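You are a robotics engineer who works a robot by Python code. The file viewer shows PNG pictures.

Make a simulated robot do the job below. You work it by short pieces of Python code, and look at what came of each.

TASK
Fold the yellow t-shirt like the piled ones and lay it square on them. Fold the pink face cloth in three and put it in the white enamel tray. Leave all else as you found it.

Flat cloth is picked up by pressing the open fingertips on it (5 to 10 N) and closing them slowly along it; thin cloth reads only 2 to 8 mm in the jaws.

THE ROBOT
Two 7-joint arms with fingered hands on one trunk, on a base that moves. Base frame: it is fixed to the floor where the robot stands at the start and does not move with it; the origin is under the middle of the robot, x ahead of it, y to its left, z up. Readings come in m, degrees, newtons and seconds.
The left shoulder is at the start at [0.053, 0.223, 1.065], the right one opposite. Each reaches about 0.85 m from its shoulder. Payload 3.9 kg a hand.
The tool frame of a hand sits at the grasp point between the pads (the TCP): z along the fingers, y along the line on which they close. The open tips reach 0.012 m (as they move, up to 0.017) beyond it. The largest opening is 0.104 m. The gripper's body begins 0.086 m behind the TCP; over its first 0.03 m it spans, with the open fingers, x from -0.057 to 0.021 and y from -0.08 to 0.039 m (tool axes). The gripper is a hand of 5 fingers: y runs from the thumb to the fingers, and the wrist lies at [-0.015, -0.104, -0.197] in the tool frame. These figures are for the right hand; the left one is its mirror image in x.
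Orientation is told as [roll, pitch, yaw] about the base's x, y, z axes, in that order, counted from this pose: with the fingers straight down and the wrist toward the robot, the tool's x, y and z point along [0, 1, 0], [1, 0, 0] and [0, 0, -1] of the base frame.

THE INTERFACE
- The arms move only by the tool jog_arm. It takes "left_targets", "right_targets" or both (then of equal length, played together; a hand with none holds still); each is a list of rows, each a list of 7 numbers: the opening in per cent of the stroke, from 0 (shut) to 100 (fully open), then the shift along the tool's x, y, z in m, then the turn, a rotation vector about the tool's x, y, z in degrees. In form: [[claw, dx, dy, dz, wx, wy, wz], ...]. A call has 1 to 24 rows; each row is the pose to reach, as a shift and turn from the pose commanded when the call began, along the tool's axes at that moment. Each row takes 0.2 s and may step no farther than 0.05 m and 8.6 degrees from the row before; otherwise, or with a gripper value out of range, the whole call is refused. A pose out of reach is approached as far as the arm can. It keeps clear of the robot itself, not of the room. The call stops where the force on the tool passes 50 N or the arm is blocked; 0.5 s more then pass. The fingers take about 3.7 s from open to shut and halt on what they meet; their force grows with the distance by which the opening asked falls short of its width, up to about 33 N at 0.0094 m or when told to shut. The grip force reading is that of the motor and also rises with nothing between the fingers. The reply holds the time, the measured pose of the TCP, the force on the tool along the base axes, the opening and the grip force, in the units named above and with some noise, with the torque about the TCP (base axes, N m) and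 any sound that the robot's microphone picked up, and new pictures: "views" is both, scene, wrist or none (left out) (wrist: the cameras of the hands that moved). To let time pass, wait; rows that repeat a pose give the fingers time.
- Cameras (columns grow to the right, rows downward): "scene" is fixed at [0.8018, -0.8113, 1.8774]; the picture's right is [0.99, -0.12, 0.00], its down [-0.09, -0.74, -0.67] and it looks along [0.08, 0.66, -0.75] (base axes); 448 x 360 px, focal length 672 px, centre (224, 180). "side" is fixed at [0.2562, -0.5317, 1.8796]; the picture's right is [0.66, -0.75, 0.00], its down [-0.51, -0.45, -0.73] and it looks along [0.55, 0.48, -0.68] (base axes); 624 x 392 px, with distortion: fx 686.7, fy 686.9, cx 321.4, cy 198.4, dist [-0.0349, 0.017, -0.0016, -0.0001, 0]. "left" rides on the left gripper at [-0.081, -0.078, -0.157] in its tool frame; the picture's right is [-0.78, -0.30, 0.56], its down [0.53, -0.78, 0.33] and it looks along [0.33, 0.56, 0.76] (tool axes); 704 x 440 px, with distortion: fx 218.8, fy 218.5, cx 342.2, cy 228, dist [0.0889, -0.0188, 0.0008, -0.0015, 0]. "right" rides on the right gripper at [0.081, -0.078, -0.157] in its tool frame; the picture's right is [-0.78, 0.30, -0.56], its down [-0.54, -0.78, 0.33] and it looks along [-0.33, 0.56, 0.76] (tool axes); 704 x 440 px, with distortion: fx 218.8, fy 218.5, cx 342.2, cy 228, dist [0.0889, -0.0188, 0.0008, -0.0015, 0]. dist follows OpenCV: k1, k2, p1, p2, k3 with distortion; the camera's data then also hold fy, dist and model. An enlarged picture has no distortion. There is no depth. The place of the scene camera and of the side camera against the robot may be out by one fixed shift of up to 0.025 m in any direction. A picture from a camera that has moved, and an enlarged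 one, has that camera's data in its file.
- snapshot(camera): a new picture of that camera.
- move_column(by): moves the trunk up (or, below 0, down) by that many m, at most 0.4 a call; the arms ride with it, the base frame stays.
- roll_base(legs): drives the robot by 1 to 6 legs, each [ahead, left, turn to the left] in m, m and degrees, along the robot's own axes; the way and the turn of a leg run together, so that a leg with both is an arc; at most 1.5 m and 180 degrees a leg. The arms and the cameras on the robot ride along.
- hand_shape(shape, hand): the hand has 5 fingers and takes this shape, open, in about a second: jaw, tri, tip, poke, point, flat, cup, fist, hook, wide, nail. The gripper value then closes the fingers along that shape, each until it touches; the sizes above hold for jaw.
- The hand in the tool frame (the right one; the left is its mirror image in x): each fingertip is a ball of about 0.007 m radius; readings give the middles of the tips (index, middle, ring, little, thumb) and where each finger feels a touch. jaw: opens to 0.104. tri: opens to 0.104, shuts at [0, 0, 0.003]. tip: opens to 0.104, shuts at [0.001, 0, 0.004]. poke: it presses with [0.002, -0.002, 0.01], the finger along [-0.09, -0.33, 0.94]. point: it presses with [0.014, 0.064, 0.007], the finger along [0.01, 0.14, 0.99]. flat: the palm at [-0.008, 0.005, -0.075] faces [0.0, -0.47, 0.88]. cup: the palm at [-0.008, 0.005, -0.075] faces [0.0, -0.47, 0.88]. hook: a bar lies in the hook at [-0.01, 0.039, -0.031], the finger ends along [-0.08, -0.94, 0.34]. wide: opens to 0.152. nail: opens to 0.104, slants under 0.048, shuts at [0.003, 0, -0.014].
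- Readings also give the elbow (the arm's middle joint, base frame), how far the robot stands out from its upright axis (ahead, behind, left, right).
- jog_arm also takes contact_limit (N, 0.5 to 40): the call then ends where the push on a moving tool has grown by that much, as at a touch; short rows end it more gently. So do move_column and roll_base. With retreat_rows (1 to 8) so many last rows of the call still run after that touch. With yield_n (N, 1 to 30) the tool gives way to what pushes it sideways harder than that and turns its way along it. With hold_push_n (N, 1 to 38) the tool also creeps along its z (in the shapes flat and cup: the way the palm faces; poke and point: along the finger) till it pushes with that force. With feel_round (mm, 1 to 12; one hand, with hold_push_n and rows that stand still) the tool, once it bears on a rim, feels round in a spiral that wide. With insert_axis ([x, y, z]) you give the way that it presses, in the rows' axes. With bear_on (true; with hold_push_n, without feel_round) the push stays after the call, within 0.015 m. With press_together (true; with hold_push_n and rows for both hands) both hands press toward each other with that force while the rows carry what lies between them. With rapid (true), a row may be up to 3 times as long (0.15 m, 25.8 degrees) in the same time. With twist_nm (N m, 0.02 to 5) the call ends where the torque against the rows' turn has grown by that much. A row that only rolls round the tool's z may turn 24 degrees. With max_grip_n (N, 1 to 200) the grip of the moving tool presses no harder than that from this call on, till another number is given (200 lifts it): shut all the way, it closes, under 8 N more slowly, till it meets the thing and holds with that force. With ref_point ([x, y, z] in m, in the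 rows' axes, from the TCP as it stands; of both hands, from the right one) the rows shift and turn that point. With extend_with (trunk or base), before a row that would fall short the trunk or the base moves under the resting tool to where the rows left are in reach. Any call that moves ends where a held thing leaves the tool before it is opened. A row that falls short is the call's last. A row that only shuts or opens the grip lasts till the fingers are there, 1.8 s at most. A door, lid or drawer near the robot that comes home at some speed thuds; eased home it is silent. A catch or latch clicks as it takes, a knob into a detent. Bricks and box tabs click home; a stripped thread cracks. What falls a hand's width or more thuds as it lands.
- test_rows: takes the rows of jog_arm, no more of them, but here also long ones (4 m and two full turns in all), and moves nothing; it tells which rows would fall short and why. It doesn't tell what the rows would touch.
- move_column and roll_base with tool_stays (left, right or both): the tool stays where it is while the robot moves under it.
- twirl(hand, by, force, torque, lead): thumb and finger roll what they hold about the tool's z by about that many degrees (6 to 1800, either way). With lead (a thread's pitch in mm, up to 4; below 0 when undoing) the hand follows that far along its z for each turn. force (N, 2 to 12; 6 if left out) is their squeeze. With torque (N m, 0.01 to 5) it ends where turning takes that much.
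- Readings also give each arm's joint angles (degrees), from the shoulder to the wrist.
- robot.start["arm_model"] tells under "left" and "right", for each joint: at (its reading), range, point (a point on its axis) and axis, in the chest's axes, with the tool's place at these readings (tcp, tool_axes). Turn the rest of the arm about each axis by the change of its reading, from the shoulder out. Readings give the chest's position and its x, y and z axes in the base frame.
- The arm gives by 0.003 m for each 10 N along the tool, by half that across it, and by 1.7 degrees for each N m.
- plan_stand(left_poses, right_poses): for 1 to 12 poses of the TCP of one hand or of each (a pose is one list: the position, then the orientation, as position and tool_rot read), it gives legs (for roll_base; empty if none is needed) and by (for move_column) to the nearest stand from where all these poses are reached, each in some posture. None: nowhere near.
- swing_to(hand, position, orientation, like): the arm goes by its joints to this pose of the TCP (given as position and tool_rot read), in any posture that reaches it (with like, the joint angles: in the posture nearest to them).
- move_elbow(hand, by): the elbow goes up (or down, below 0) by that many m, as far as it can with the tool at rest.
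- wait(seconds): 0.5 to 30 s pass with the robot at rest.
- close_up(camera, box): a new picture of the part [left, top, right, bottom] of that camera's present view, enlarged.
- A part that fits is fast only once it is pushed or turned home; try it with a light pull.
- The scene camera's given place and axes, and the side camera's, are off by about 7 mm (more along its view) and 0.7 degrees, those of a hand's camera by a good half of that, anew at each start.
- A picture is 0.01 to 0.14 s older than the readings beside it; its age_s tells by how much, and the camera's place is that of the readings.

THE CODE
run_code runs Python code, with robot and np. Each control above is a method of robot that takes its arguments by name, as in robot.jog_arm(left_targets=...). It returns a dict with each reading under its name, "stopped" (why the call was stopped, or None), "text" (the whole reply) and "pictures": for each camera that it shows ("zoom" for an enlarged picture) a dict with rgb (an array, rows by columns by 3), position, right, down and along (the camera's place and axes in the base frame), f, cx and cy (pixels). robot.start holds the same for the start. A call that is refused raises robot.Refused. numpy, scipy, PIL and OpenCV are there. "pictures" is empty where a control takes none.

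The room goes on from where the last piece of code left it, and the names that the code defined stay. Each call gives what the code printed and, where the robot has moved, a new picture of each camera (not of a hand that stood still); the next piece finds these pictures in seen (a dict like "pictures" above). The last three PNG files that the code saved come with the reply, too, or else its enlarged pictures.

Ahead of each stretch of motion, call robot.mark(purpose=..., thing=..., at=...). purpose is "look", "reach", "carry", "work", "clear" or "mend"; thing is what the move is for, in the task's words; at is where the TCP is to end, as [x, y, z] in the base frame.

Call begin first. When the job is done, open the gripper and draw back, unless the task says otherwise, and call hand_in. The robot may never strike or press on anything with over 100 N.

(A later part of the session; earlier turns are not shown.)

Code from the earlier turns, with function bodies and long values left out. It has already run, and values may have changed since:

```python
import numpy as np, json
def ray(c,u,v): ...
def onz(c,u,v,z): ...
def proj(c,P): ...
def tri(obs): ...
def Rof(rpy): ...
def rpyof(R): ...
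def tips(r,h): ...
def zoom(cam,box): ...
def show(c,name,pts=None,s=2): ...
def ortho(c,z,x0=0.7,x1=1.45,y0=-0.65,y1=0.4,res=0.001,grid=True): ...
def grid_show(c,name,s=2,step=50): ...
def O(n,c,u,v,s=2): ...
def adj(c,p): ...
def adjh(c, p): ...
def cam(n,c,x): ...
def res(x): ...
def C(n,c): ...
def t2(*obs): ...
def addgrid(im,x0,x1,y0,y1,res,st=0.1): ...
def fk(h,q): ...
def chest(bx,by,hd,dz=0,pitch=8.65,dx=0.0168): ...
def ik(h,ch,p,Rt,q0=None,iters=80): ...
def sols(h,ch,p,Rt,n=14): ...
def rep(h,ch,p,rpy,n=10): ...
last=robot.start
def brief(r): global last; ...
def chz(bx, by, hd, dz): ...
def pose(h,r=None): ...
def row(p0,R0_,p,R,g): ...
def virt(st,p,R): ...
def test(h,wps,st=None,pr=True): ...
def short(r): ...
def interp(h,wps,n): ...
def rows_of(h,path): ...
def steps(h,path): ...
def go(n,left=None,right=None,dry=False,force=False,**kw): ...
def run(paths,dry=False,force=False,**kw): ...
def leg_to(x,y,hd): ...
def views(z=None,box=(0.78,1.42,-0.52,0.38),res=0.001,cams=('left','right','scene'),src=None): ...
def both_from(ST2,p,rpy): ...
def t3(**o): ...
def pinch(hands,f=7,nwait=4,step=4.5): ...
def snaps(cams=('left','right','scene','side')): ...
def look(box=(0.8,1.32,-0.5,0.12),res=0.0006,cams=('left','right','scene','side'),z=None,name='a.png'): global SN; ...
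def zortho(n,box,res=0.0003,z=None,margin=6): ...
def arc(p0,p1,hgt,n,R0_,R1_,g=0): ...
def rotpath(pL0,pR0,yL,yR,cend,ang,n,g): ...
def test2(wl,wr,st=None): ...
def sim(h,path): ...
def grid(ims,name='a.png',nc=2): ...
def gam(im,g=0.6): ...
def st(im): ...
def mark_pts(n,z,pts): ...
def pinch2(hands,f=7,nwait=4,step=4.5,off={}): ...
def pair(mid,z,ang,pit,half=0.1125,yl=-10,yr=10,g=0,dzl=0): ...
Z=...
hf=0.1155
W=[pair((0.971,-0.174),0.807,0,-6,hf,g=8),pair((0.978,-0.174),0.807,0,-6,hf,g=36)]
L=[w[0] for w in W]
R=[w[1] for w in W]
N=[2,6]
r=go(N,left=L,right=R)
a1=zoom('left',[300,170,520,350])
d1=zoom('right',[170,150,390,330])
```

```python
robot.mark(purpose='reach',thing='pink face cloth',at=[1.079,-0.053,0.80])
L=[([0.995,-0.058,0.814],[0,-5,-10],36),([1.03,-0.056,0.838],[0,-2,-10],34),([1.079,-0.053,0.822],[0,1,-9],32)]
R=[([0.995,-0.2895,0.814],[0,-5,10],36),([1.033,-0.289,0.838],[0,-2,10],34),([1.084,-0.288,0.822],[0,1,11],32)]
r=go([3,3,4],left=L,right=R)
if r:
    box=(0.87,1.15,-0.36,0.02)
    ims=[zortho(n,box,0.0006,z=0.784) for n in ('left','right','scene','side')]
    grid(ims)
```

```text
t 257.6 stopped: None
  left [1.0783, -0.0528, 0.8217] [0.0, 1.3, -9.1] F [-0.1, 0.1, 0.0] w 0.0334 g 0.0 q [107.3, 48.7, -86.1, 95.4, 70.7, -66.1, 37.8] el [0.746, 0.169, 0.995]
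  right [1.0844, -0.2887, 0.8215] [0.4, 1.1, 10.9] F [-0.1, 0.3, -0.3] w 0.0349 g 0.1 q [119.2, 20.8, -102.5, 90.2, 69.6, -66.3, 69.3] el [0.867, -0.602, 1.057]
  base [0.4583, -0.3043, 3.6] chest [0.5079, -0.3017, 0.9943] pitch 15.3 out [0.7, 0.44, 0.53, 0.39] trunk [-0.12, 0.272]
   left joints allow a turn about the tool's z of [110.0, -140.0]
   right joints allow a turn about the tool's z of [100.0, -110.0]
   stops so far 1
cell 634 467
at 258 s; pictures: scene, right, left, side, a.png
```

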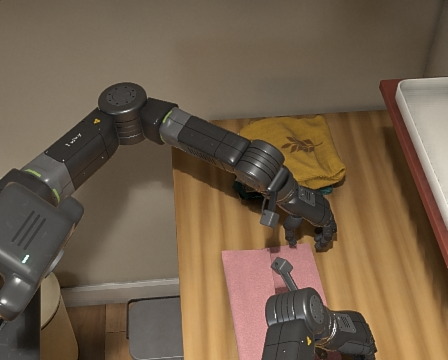

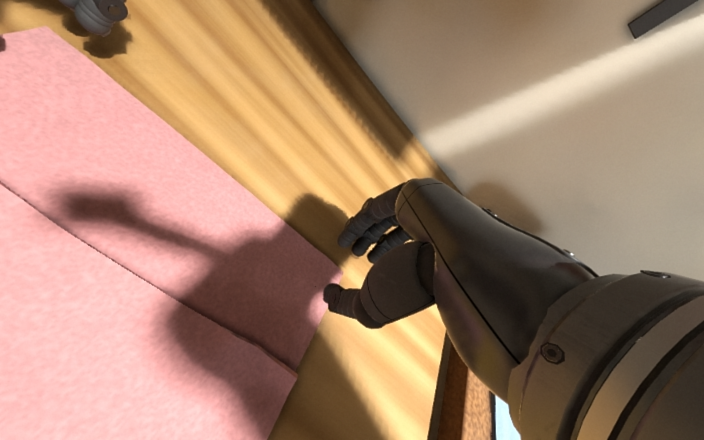

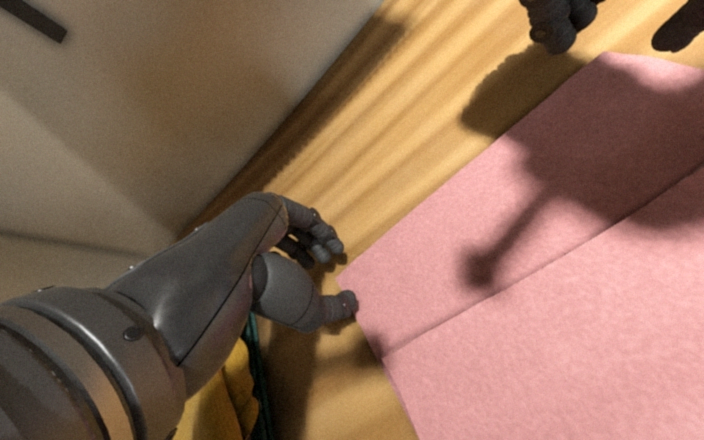

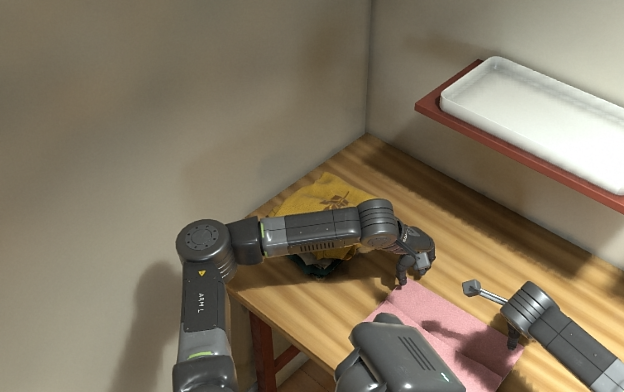

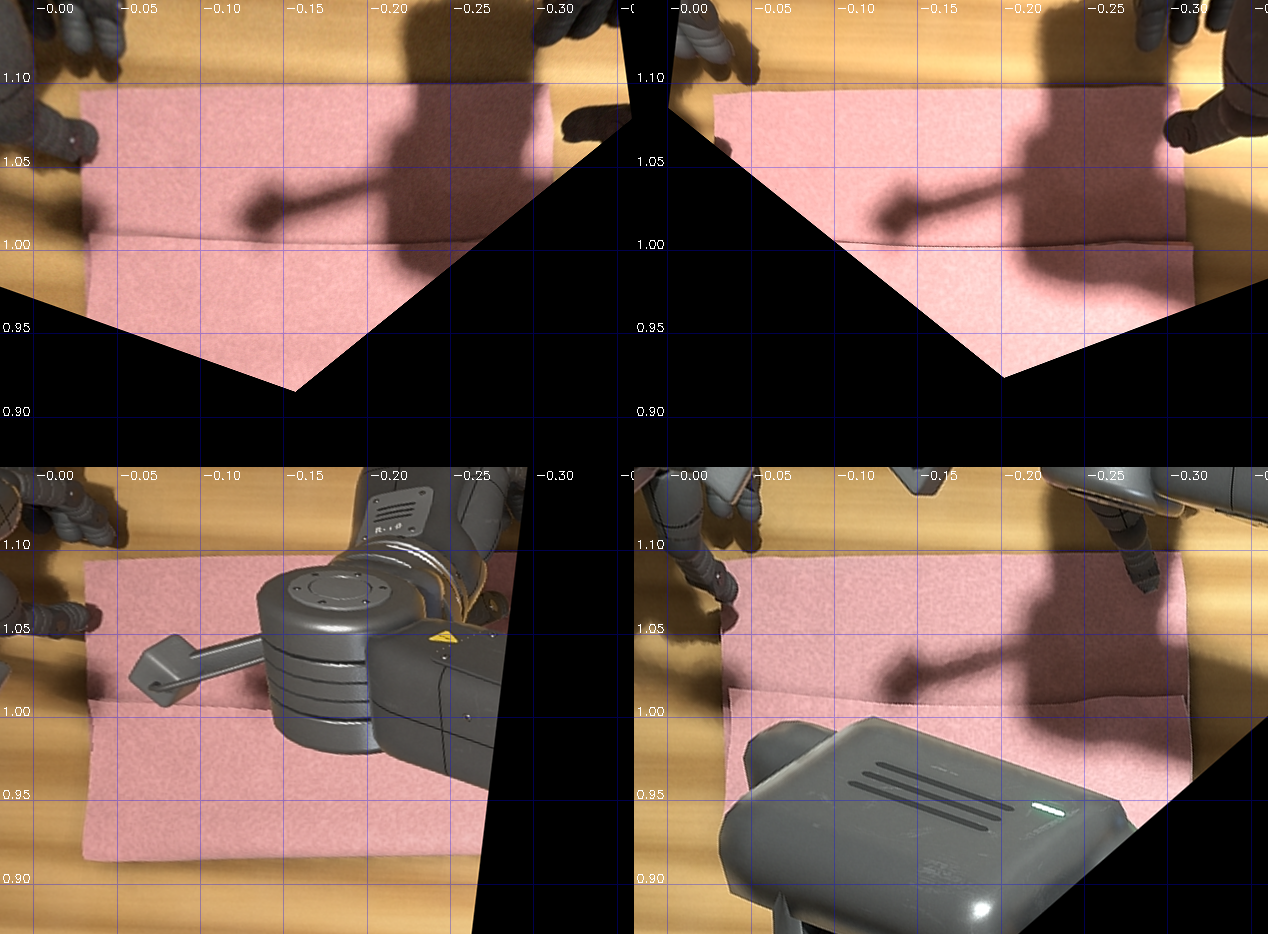

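```python
r=go([2],left=[([1.078,-0.052,0.799],[0,2,-8],32)],right=[([1.082,-0.286,0.799],[0,2,10],32)])
if r:
    r=pinch2(['left','right'],f=6.5,nwait=4)
    a1=zoom('left',[290,215,410,320]);d1=zoom('right',[280,210,400,320]);e1=zoom('left',[480,0,704,140]);e2=zoom('right',[0,0,200,125])
    grid([gam(z['rgb'],0.8) for z in (a1,d1,e2,e1)])
```

```text
t 258.6 stopped: None
  left [1.0785, -0.0517, 0.799] [0.0, 1.7, -8.1] F [-0.2, -0.2, -0.2] w 0.0334 g 0.1 q [105.1, 48.6, -87.1, 95.4, 68.5, -64.5, 39.7] el [0.746, 0.168, 0.987]
  right [1.0821, -0.2859, 0.7994] [0.0, 1.8, 9.8] F [0.0, 0.2, -0.1] w 0.0349 g 0.1 q [117.9, 19.5, -104.5, 89.9, 68.3, -65.6, 71.9] el [0.87, -0.595, 1.05]
  base [0.4583, -0.3043, 3.6] chest [0.5079, -0.3017, 0.9948] pitch 15.2 out [0.7, 0.44, 0.52, 0.38] trunk [-0.12, 0.272]
   left joints allow a turn about the tool's z of [110.0, -140.0]
   right joints allow a turn about the tool's z of [100.0, -110.0]
   stops so far 1
t 262.9 stopped: None
  left [1.0785, -0.0531, 0.7918] [-0.1, 1.3, -7.8] F [-0.9, -1.7, 8.5] w 0.0042 g 32.9 q [103.9, 48.4, -87.1, 95.3, 67.2, -63.6, 40.5] el [0.747, 0.168, 0.982]
  right [1.082, -0.2861, 0.7916] [0.0, 1.6, 9.7] F [0.0, -1.3, 7.7] w 0.0046 g 33.0 q [116.7, 19.4, -104.7, 89.6, 67.0, -65.1, 72.4] el [0.871, -0.594, 1.044]
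  base [0.4584, -0.3043, 3.6] chest [0.5056, -0.3021, 0.9951] pitch 15.1 out [0.69, 0.44, 0.52, 0.38] trunk [-0.12, 0.272]
   left_mean force [0.23, -0.66, 5.22]
   left_touch [[-0.0056, 0.0127, 0.0122], None, None, None, None]
   right_mean force [-0.1, 0.32, 5.44]
   right_touch [[0.009, 0.0106, 0.0118], None, None, None, None]
   left joints allow a turn about the tool's z of [110.0, -140.0]
   right joints allow a turn about the tool's z of [100.0, -110.0]
   stops so far 1
left [[-0.0082, 0.0107, 0.0042], [0.0114, 0.0078, 0.0015], [0.0273, 0.0048, -0.0001], [0.0421, 0.007, -0.0114], [-0.0007, 0.0015, -0.001]]
right [[0.0072, 0.0109, 0.004], [-0.0103, 0.0097, 0.004], [-0.0278, 0.0046, -0.0003], [-0.0429, 0.0067, -0.0118], [0.0008, -0.0039, 0.001]]
cell 704 442
at 265 s; pictures: scene, right, left, side, a.png
```

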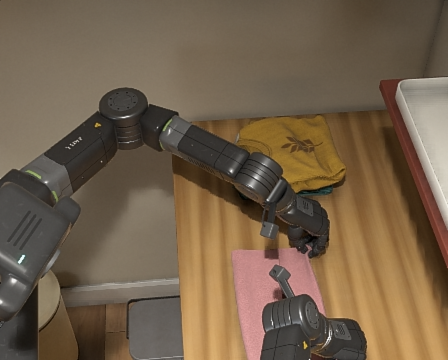

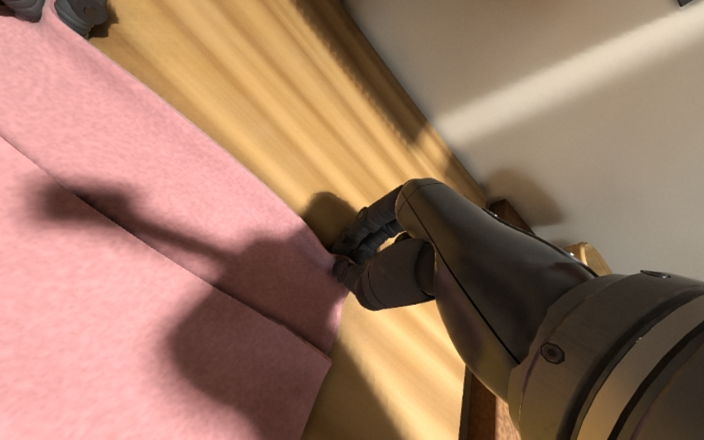

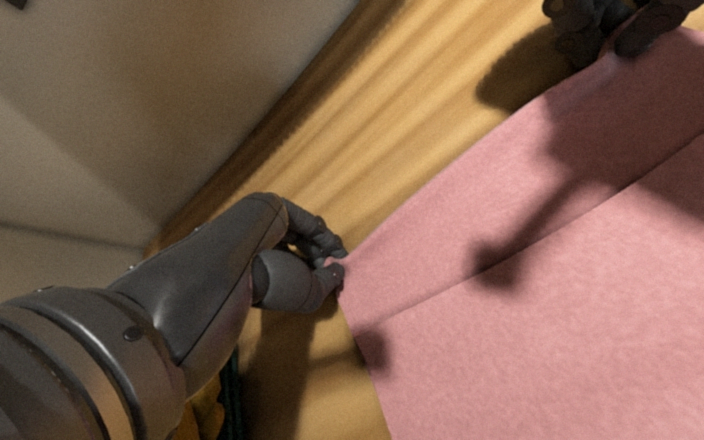

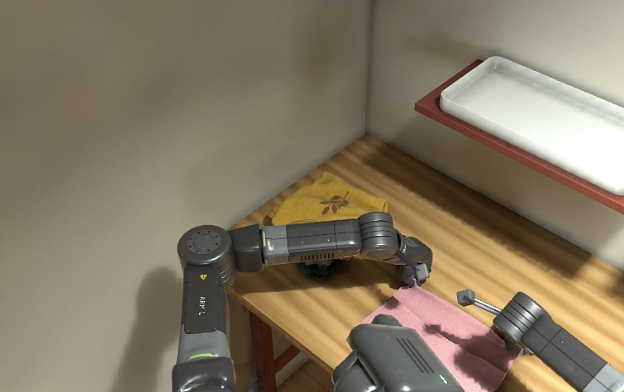

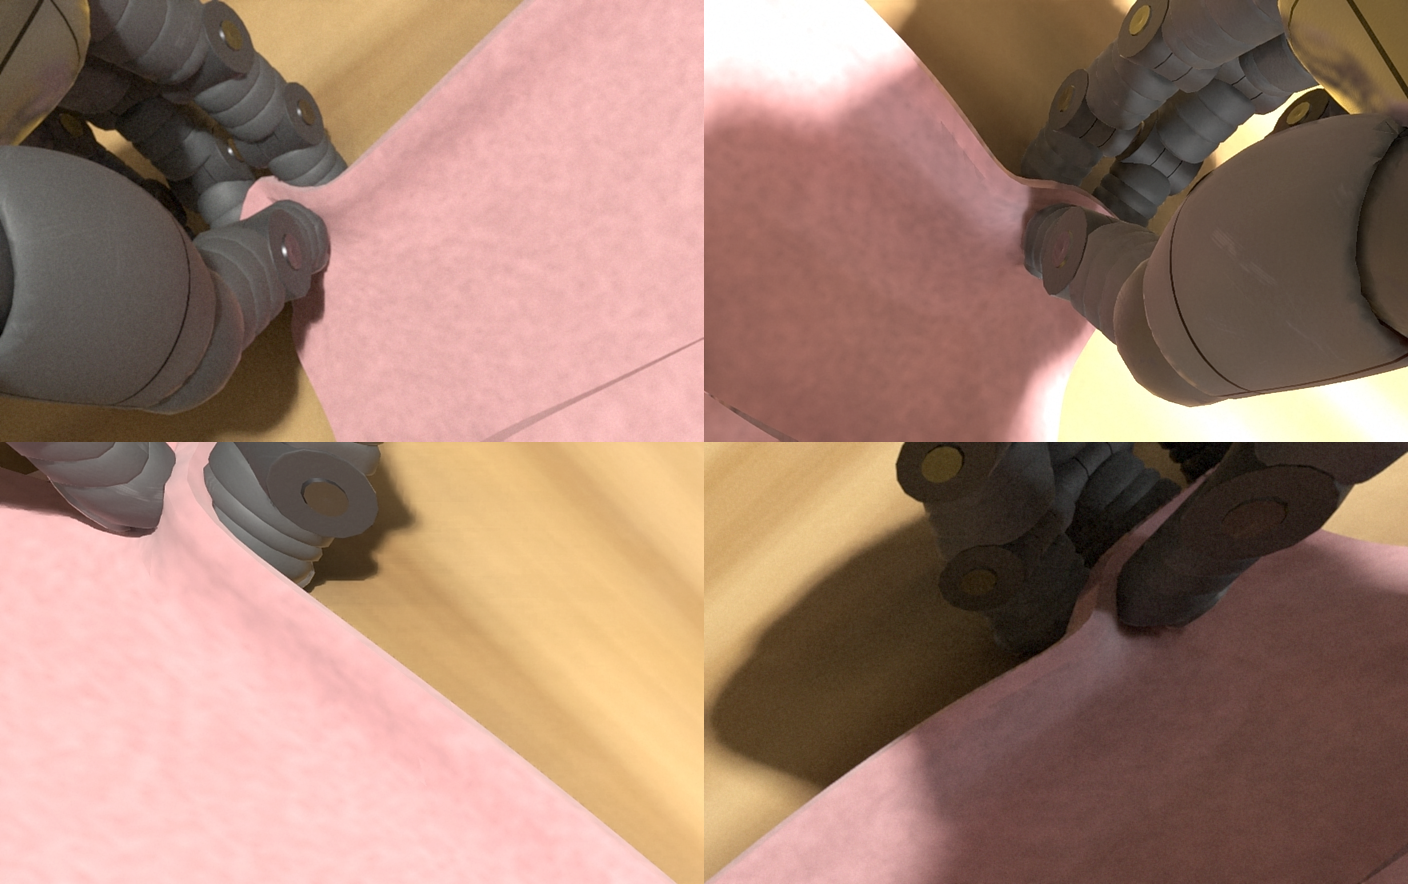

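```python
box=(0.89,1.13,-0.34,0.0)
ims=[zortho(n,box,0.0005,z=0.786) for n in ('left','right','scene','side')]
grid(ims)
```

```text
cell 680 480
at 266 s; pictures: a.png
```

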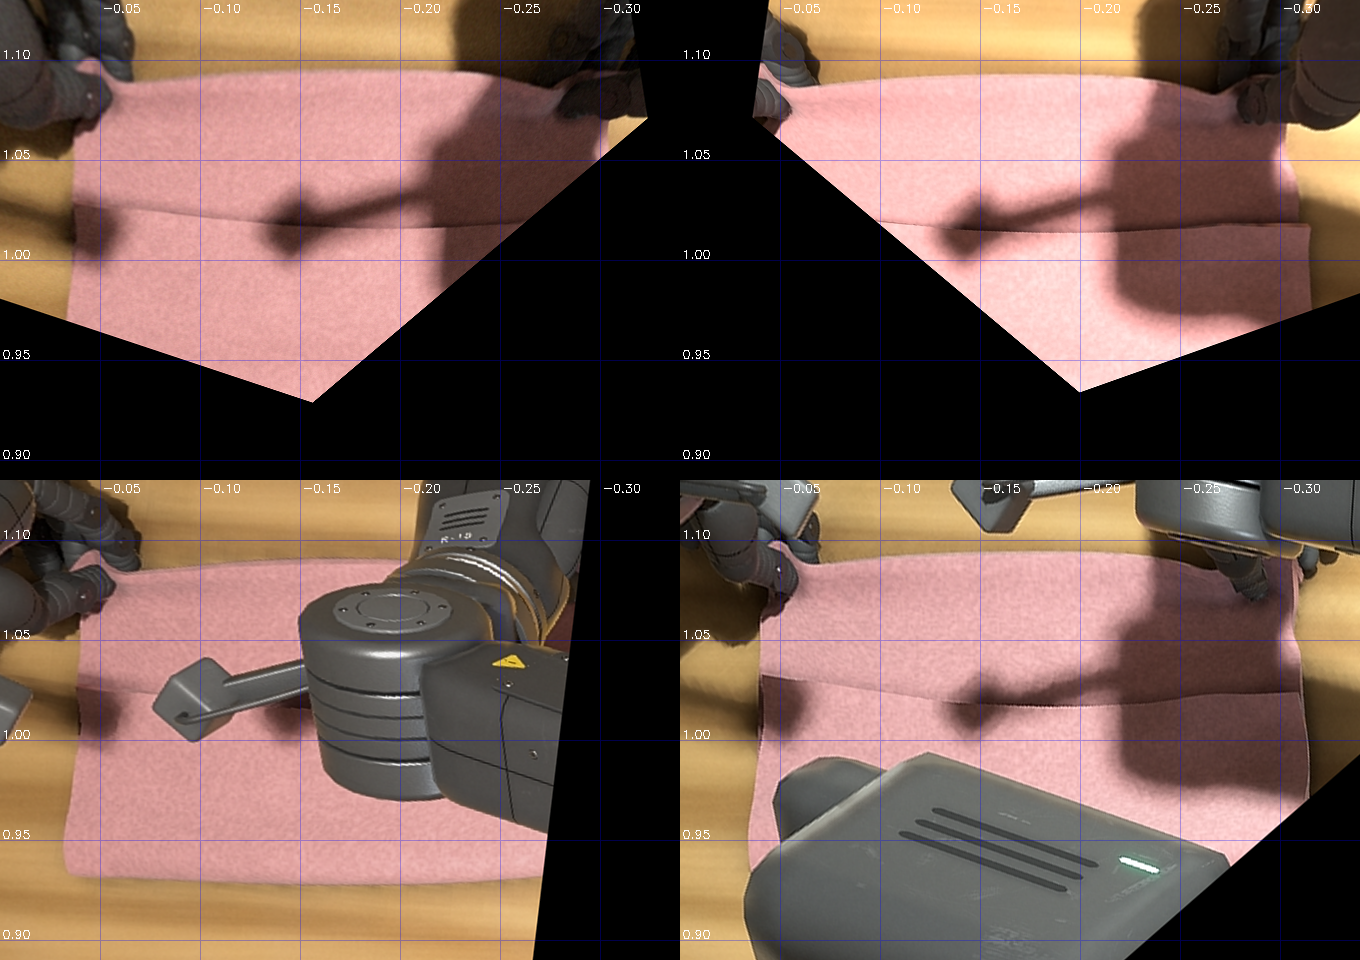

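```python
def fold_path(p0,xe,ye,yaw,n=12,ze=0.812,top=0.853):
    out=[]
    for k in range(1,n+1):
        s=k/n;th=np.pi*s;w=(1-np.cos(th))/2
        z=p0[2]*(1-w)+ze*w;z+=(top-(p0[2]+ze)/2)*np.sin(th)
        out.append((np.array([p0[0]*(1-w)+xe*w,p0[1]*(1-w)+ye*w,z]),Rof([0,2,yaw]),0))
    return out
robot.mark(purpose='work',thing='pink face cloth',at=[0.977,-0.053,0.812])
pl=pose('left')[0];pr=pose('right')[0]
r=run({'left':fold_path(pl,0.979,-0.052,-8,ze=0.815,top=0.855),'right':fold_path(pr,0.974,-0.290,10,ze=0.815,top=0.86)})
if r:
    box=(0.89,1.10,-0.34,0.0)
    ims=[zortho(n,box,0.0005,z=0.788) for n in ('left','right','scene','side')]
    grid(ims)
```

```text
t 268.6 stopped: None
  left [0.9784, -0.0519, 0.8106] [0.2, 2.4, -7.9] F [-0.4, -3.4, 0.3] w 0.0038 g 33.0 q [105.8, 60.4, -85.8, 118.1, 66.6, -70.8, 49.9] el [0.69, 0.208, 0.991]
  right [0.9736, -0.2896, 0.8119] [-0.1, 2.5, 10.3] F [0.3, 3.4, 0.4] w 0.0021 g 33.1 q [122.1, 23.8, -103.6, 113.1, 66.6, -74.3, 88.1] el [0.858, -0.619, 1.073]
  base [0.4583, -0.3043, 3.6] chest [0.5064, -0.3017, 0.9965] pitch 15.1 out [0.59, 0.44, 0.57, 0.4] trunk [-0.12, 0.272]
   left joints allow a turn about the tool's z of [200.0, -150.0]
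   right joints allow a turn about the tool's z of [130.0, -220.0]
   stops so far 1
cell 680 421
at 269 s; pictures: scene, right, left, side, a.png
```

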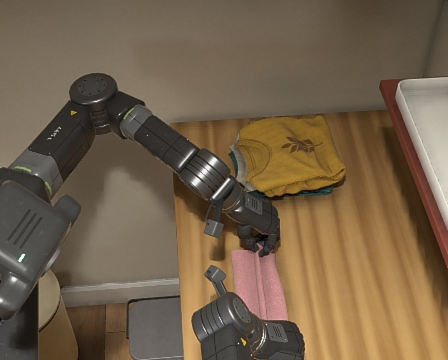

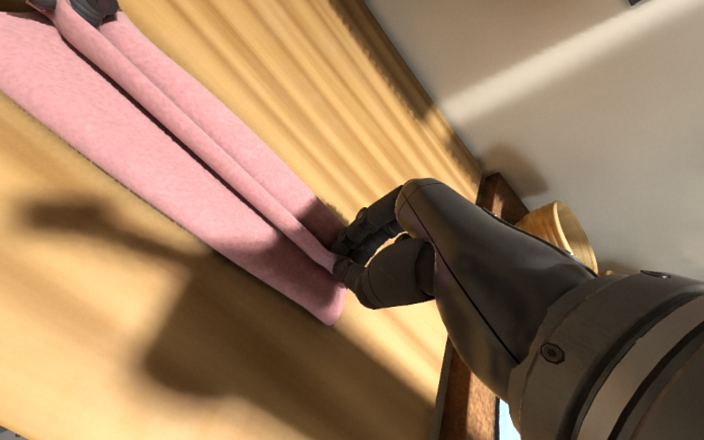

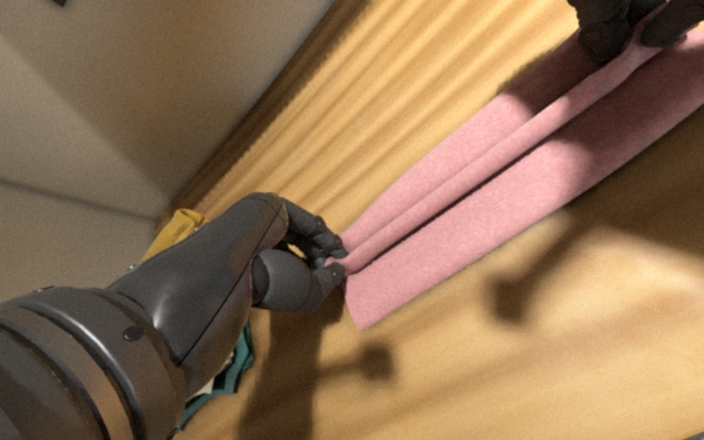

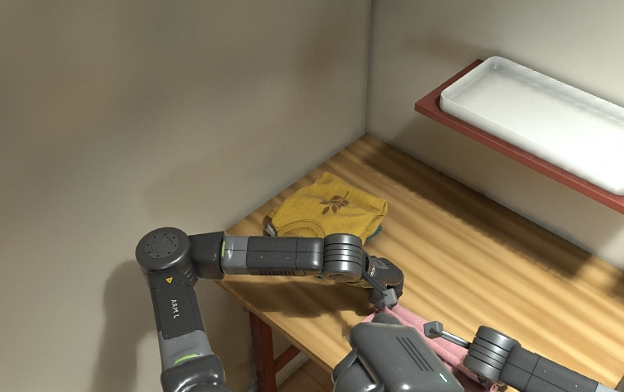

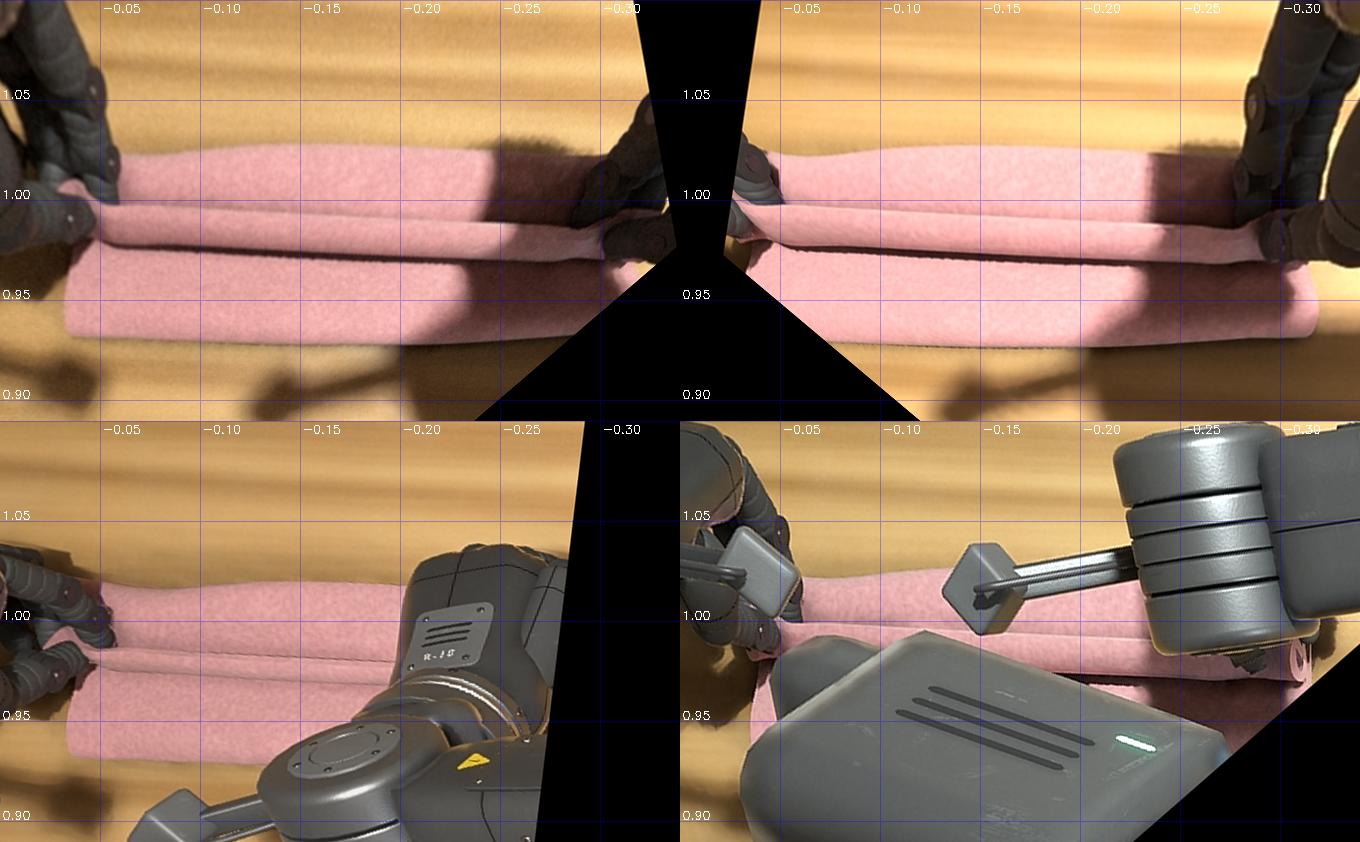

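```python
robot.mark(purpose='clear',thing='pink face cloth',at=[0.97,-0.054,0.815])
L=[([0.977,-0.054,0.813],[0,2,-8],8),([0.970,-0.054,0.813],[0,3,-8],38)]
R=[([0.973,-0.288,0.813],[0,2,10],8),([0.967,-0.288,0.813],[0,3,10],38)]
r=go([2,6],left=L,right=R)
a1=zoom('left',[300,170,520,350]);d1=zoom('right',[170,150,390,330])
grid([gam(z['rgb'],0.8) for z in (a1,d1)],'b.png')
```

```text
t 270.9 stopped: None
  left [0.9705, -0.0536, 0.813] [0.2, 2.9, -8.3] F [-0.2, -0.6, -0.3] w 0.0424 g 0.1 q [106.0, 60.8, -85.4, 119.3, 67.4, -71.7, 49.9] el [0.688, 0.209, 0.992]
  right [0.9672, -0.2884, 0.8127] [-0.2, 3.1, 9.7] F [-0.2, 0.2, -0.3] w 0.0374 g 0.0 q [122.2, 23.4, -103.2, 113.5, 67.4, -75.3, 89.0] el [0.858, -0.617, 1.074]
  base [0.4583, -0.3043, 3.6] chest [0.5061, -0.3018, 0.9965] pitch 15.0 out [0.6, 0.44, 0.57, 0.4] trunk [-0.12, 0.272]
   left joints allow a turn about the tool's z of [200.0, -150.0]
   right joints allow a turn about the tool's z of [130.0, -220.0]
   stops so far 1
cell 704 442
at 272 s; pictures: scene, right, left, side, b.png
```

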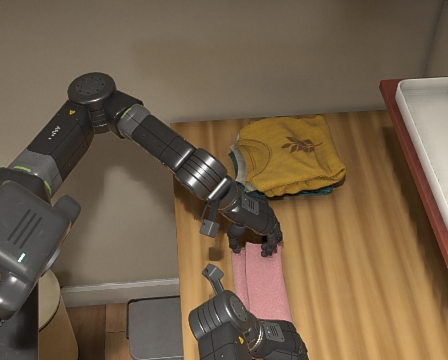

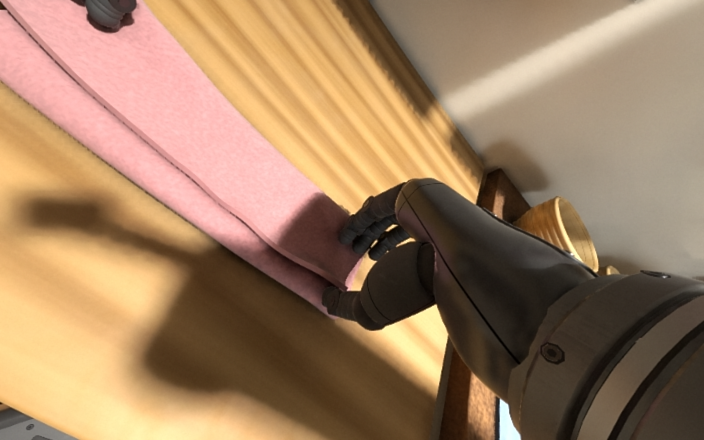

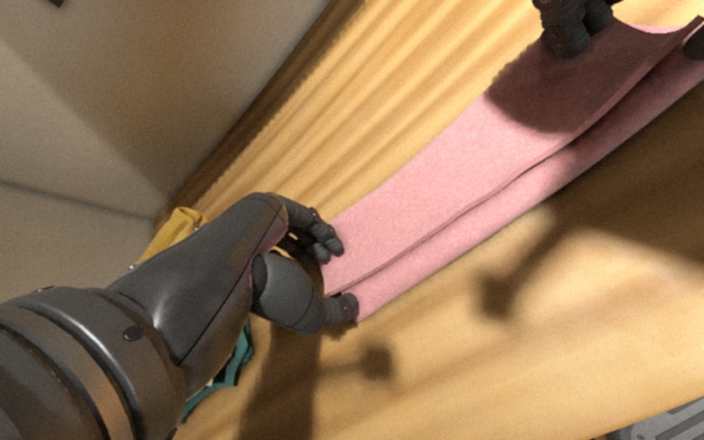

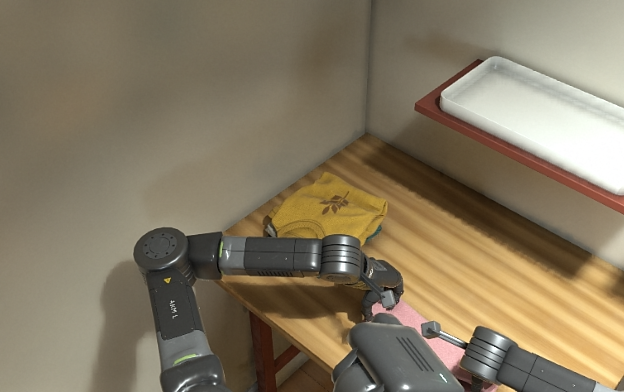

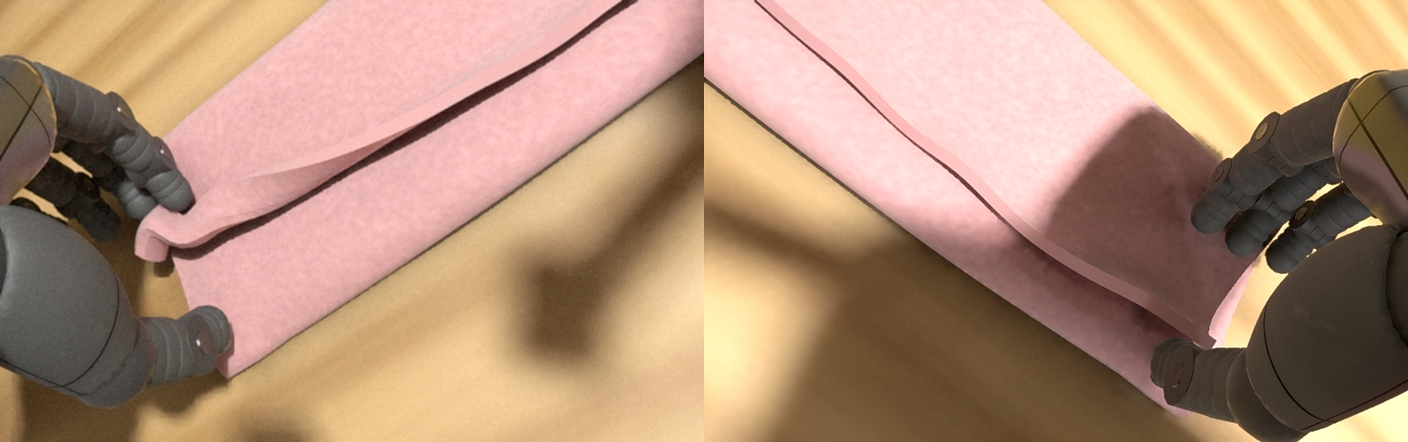

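```python
box=(0.89,1.08,-0.34,0.0)
ims=[zortho(n,box,0.0005,z=0.79) for n in ('left','right','scene')]
a1=zoom('left',[300,170,520,350]);ims.append(gam(a1['rgb'],0.8))
grid(ims)
zs=zoom('side',[405,40,624,230]);zc=zoom('scene',[360,65,448,260])
grid([zs['rgb'],zc['rgb']],'b.png')
box=(1.17,1.45,-0.38,0.10)
grid([ortho(C(n,z),1.153,*box,0.0007) for n,z in (('side',zs),('scene',zc))],'c.png')
```

```text
cell 704 442
cell 624 388
cell 686 401
at 272 s; pictures: a.png, b.png, c.png
```

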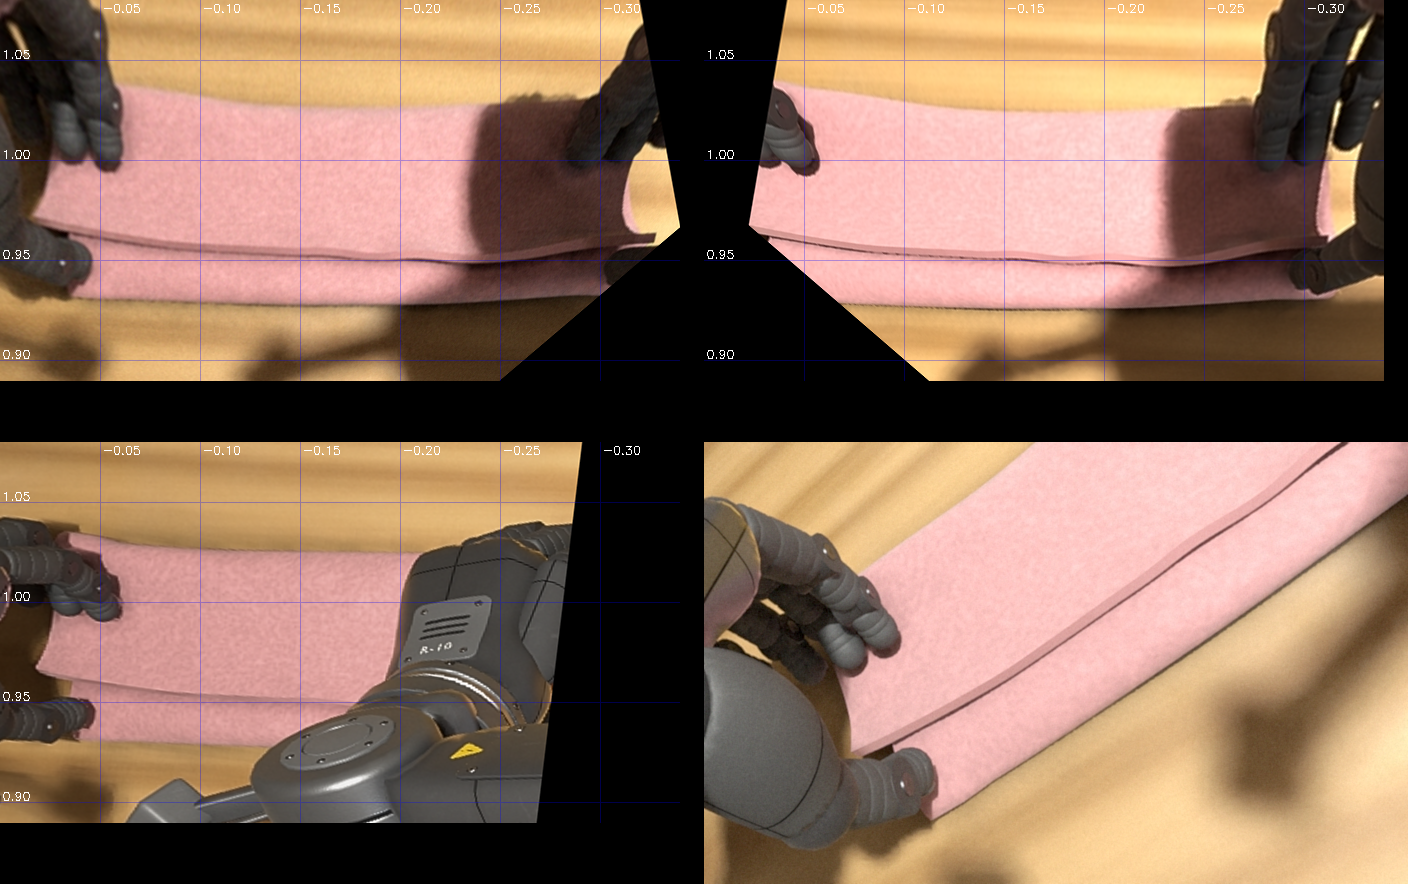

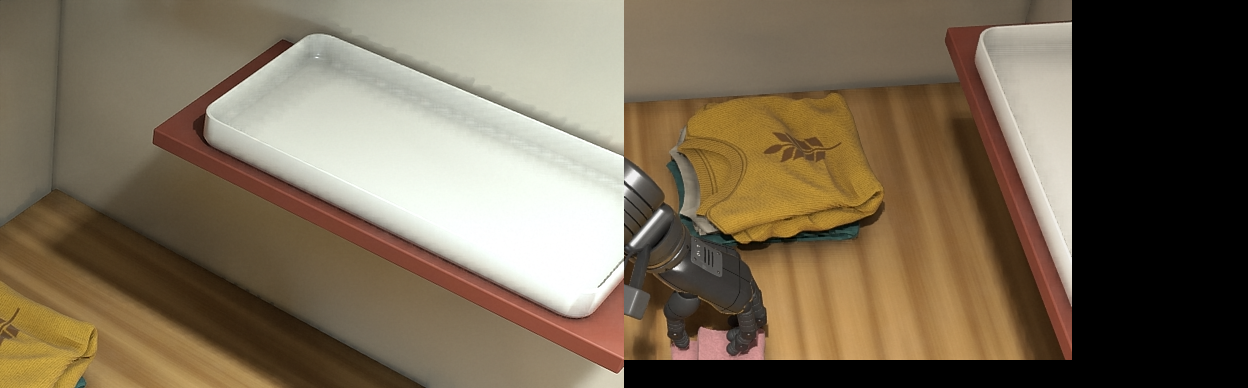

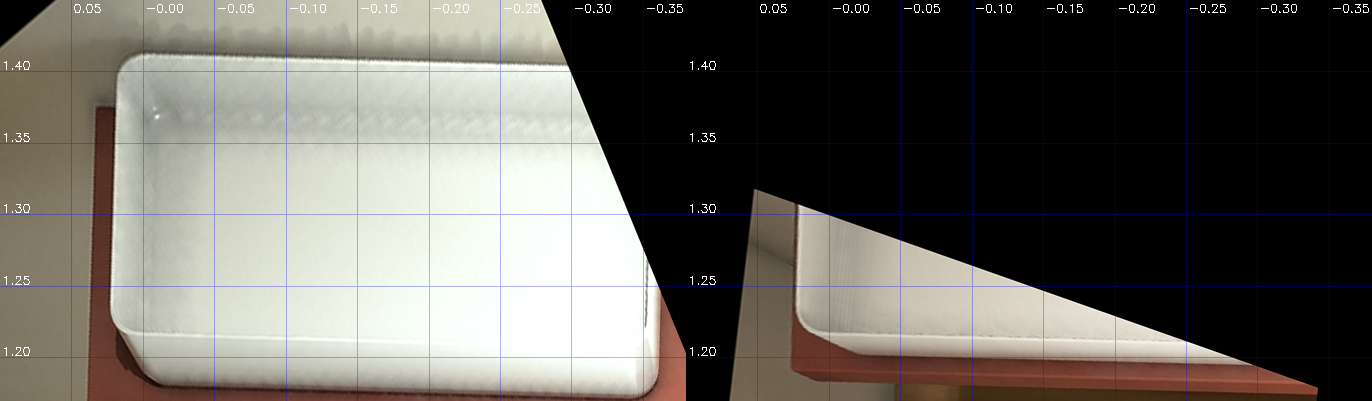

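```python
def tray_wps(pit,yl=-12,yr=12,hf=0.108):
    W=[pair((1.20,-0.166),1.24,-1.4,pit,hf,yl,yr),pair((1.35,-0.166),1.20,-1.4,pit,hf,yl,yr),pair((1.30,-0.166),1.148,-1.4,pit,hf,yl,yr)]
    return [w[0][:2] for w in W],[w[1][:2] for w in W]
for st in [(0.54,-0.28,5),(0.58,-0.27,5),(0.58,-0.27,10),(0.6,-0.26,8)]:
    for pit in (-15,-25):
        print(st,pit,end=': ');test2(*tray_wps(pit),st)
wl,wr=tray_wps(-20)
print(robot.plan_stand(left_poses=[[*p,*o] for p,o in wl],right_poses=[[*p,*o] for p,o in wr])['text'])
print(robot.start['chest position'],robot.start['chest axes'])
```

```text
(0.54, -0.28, 5) -15: left hand would fall short: row 2, 3 (row 2: the arm is stretched; short by 0.133 m and 0.0 degrees; the last pose is in reach with the trunk moved by 0.25 m; with extend_with the robot looks for a place from which the rows are in reach)
right hand would fall short: row 2, 3 (row 2: the arm is stretched; short by 0.107 m and 0.0 degrees; another posture of the arm reaches the last pose; with extend_with the robot looks for a place from which the rows are in reach)
(0.54, -0.28, 5) -25: left hand would fall short: row 2, 3 (row 2: the arm is stretched; short by 0.071 m and 0.0 degrees; another posture of the arm reaches the last pose; with extend_with the robot looks for a place from which the rows are in reach)
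right hand would fall short: row 2 (row 2: the arm is stretched; short by 0.04 m and 0.0 degrees; another posture of the arm reaches the last pose; with extend_with the robot looks for a place from which the rows are in reach)
(0.58, -0.27, 5) -15: left hand would fall short: row 2, 3 (row 2: joint 4 at its end (1 is at the shoulder); short by 0.078 m and 0.0 degrees; another posture of the arm reaches the last pose; with extend_with the robot looks for a place from which the rows are in reach)
right hand would fall short: row 2 (row 2: the arm is stretched; short by 0.049 m and 0.0 degrees; another posture of the arm reaches the last pose; with extend_with the robot looks for a place from which the rows are in reach)
(0.58, -0.27, 5) -25: left hand would fall short: row 2 (row 2: the arm is stretched; short by 0.019 m and 0.0 degrees; another posture of the arm reaches the last pose; with extend_with the robot looks for a place from which the rows are in reach)
(0.58, -0.27, 10) -15: left hand would fall short: row 2, 3 (row 2: the arm is stretched; short by 0.105 m and 0.0 degrees; another posture of the arm reaches the last pose; with extend_with the robot looks for a place from which the rows are in reach)
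right hand would fall short: row 2 (row 2: the arm is stretched; short by 0.02 m and 0.0 degrees; another posture of the arm reaches the last pose; with extend_with the robot looks for a place from which the rows are in reach)
(0.58, -0.27, 10) -25: left hand would fall short: row 2 (row 2: the arm is stretched; short by 0.044 m and 0.0 degrees; another posture of the arm reaches the last pose; with extend_with the robot looks for a place from which the rows are in reach)
(0.6, -0.26, 8) -15: left hand would fall short: row 2, 3 (row 2: the arm is stretched; short by 0.067 m and 0.0 degrees; another posture of the arm reaches the last pose; with extend_with the robot looks for a place from which the rows are in reach)
(0.6, -0.26, 8) -25: left hand would fall short: row 2 (row 2: joint 4 at its end (1 is at the shoulder); short by 0.008 m and 0.0 degrees; another posture of the arm reaches the last pose; with extend_with the robot looks for a place from which the rows are in reach)
legs: None
by: None
[0.0152, -0.0011, 1.07] [[0.9886, 0.0001, -0.1504], [0.0, 1.0, 0.001], [0.1504, -0.001, 0.9886]]
at 272 s; pictures: scene, side
```

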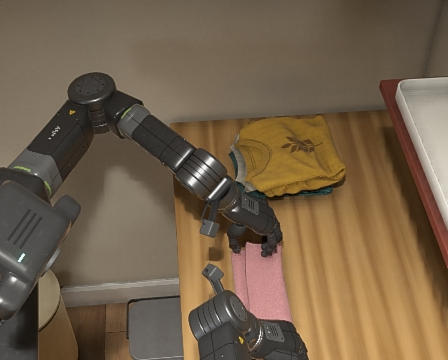

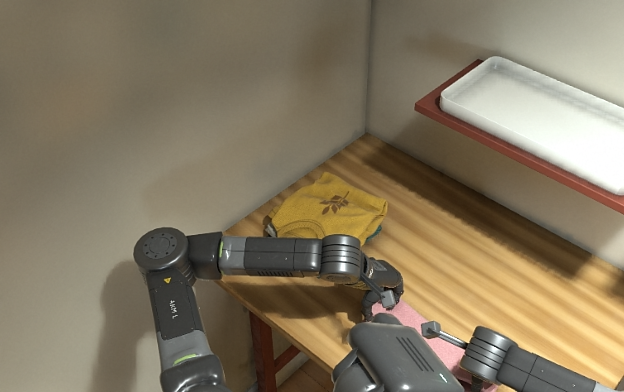

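```python
for pit,xf,xe in [(-20,1.33,1.285),(-25,1.34,1.29),(-25,1.35,1.30),(-30,1.34,1.29),(-35,1.34,1.29)]:
    W=[pair((xf,-0.166),1.195,-1.4,pit,0.108,-12,12),pair((xe,-0.166),1.148,-1.4,pit,0.108,-12,12)]
    r=robot.plan_stand(left_poses=[[*w[0][0],*w[0][1]] for w in W],right_poses=[[*w[1][0],*w[1][1]] for w in W])
    print(pit,xf,r['text'].replace('\n',' '))
```

```text
-20 1.33 legs: [[0.15, 0.075, 0.0]] by: 0.2
-25 1.34 legs: [[0.15, 0.075, 0.0]] by: 0.2
-25 1.35 legs: [[0.15, 0.075, 0.0]] by: 0.2
-30 1.34 legs: [[0.15, 0.075, 0.0]] by: 0.2
-35 1.34 legs: [[0.15, 0.075, 0.0]] by: 0.2
at 272 s; pictures: scene, side
```

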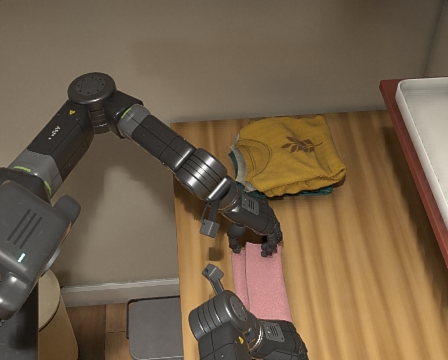

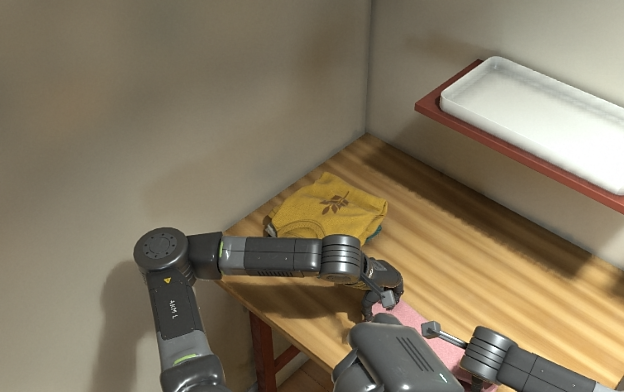

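```python
robot.mark(purpose='reach',thing='pink face cloth',at=[0.953,-0.062,0.80])
L=[([0.957,-0.060,0.826],[0,-5,-11],46),([0.9535,-0.062,0.805],[0,-9,-12],47)]
R=[([0.955,-0.280,0.826],[0,-5,11],46),([0.952,-0.278,0.805],[0,-9,12],47)]
r=go([4,3],left=L,right=R)
if r:
    print(tips(last,'left'));print(tips(last,'right'))
    a1=zoom('left',[290,200,450,340]);d1=zoom('right',[240,190,400,335])
    grid([gam(z['rgb'],0.8) for z in (a1,d1)],'b.png')
```

```text
t 273.7 stopped: None
  left [0.9532, -0.0614, 0.8056] [-0.2, -8.6, -11.9] F [-0.2, -0.6, -0.2] w 0.0466 g 0.0 q [101.8, 68.3, -86.6, 130.3, 53.4, -61.4, 55.7] el [0.649, 0.227, 0.981]
  right [0.9512, -0.2779, 0.8054] [0.1, -9.2, 12.1] F [-0.2, 0.3, -0.3] w 0.0466 g 0.0 q [121.5, 22.2, -106.6, 123.9, 49.8, -78.2, 102.3] el [0.861, -0.61, 1.07]
  base [0.4583, -0.3043, 3.6] chest [0.5056, -0.3016, 0.9964] pitch 15.0 out [0.57, 0.44, 0.59, 0.39] trunk [-0.12, 0.272]
   left joints allow a turn about the tool's z of [220.0, -110.0]
   right joints allow a turn about the tool's z of [90.0, -60.0]
   stops so far 1
[[ 0.9821948  -0.07375765  0.80645454]
 [ 0.98570843 -0.05753325  0.80651107]
 [ 0.9902563  -0.04069497  0.81074415]
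 [ 0.99240964 -0.02567689  0.82196959]
 [ 0.92307437 -0.05537061  0.79741509]]
[[ 0.97997621 -0.26466736  0.80656913]
 [ 0.98441969 -0.28222635  0.80684729]
 [ 0.98670202 -0.297392    0.81082022]
 [ 0.98989548 -0.31340021  0.82351782]
 [ 0.92055945 -0.28415731  0.79770178]]
cell 704 442
at 274 s; pictures: scene, right, left, side, b.png
```

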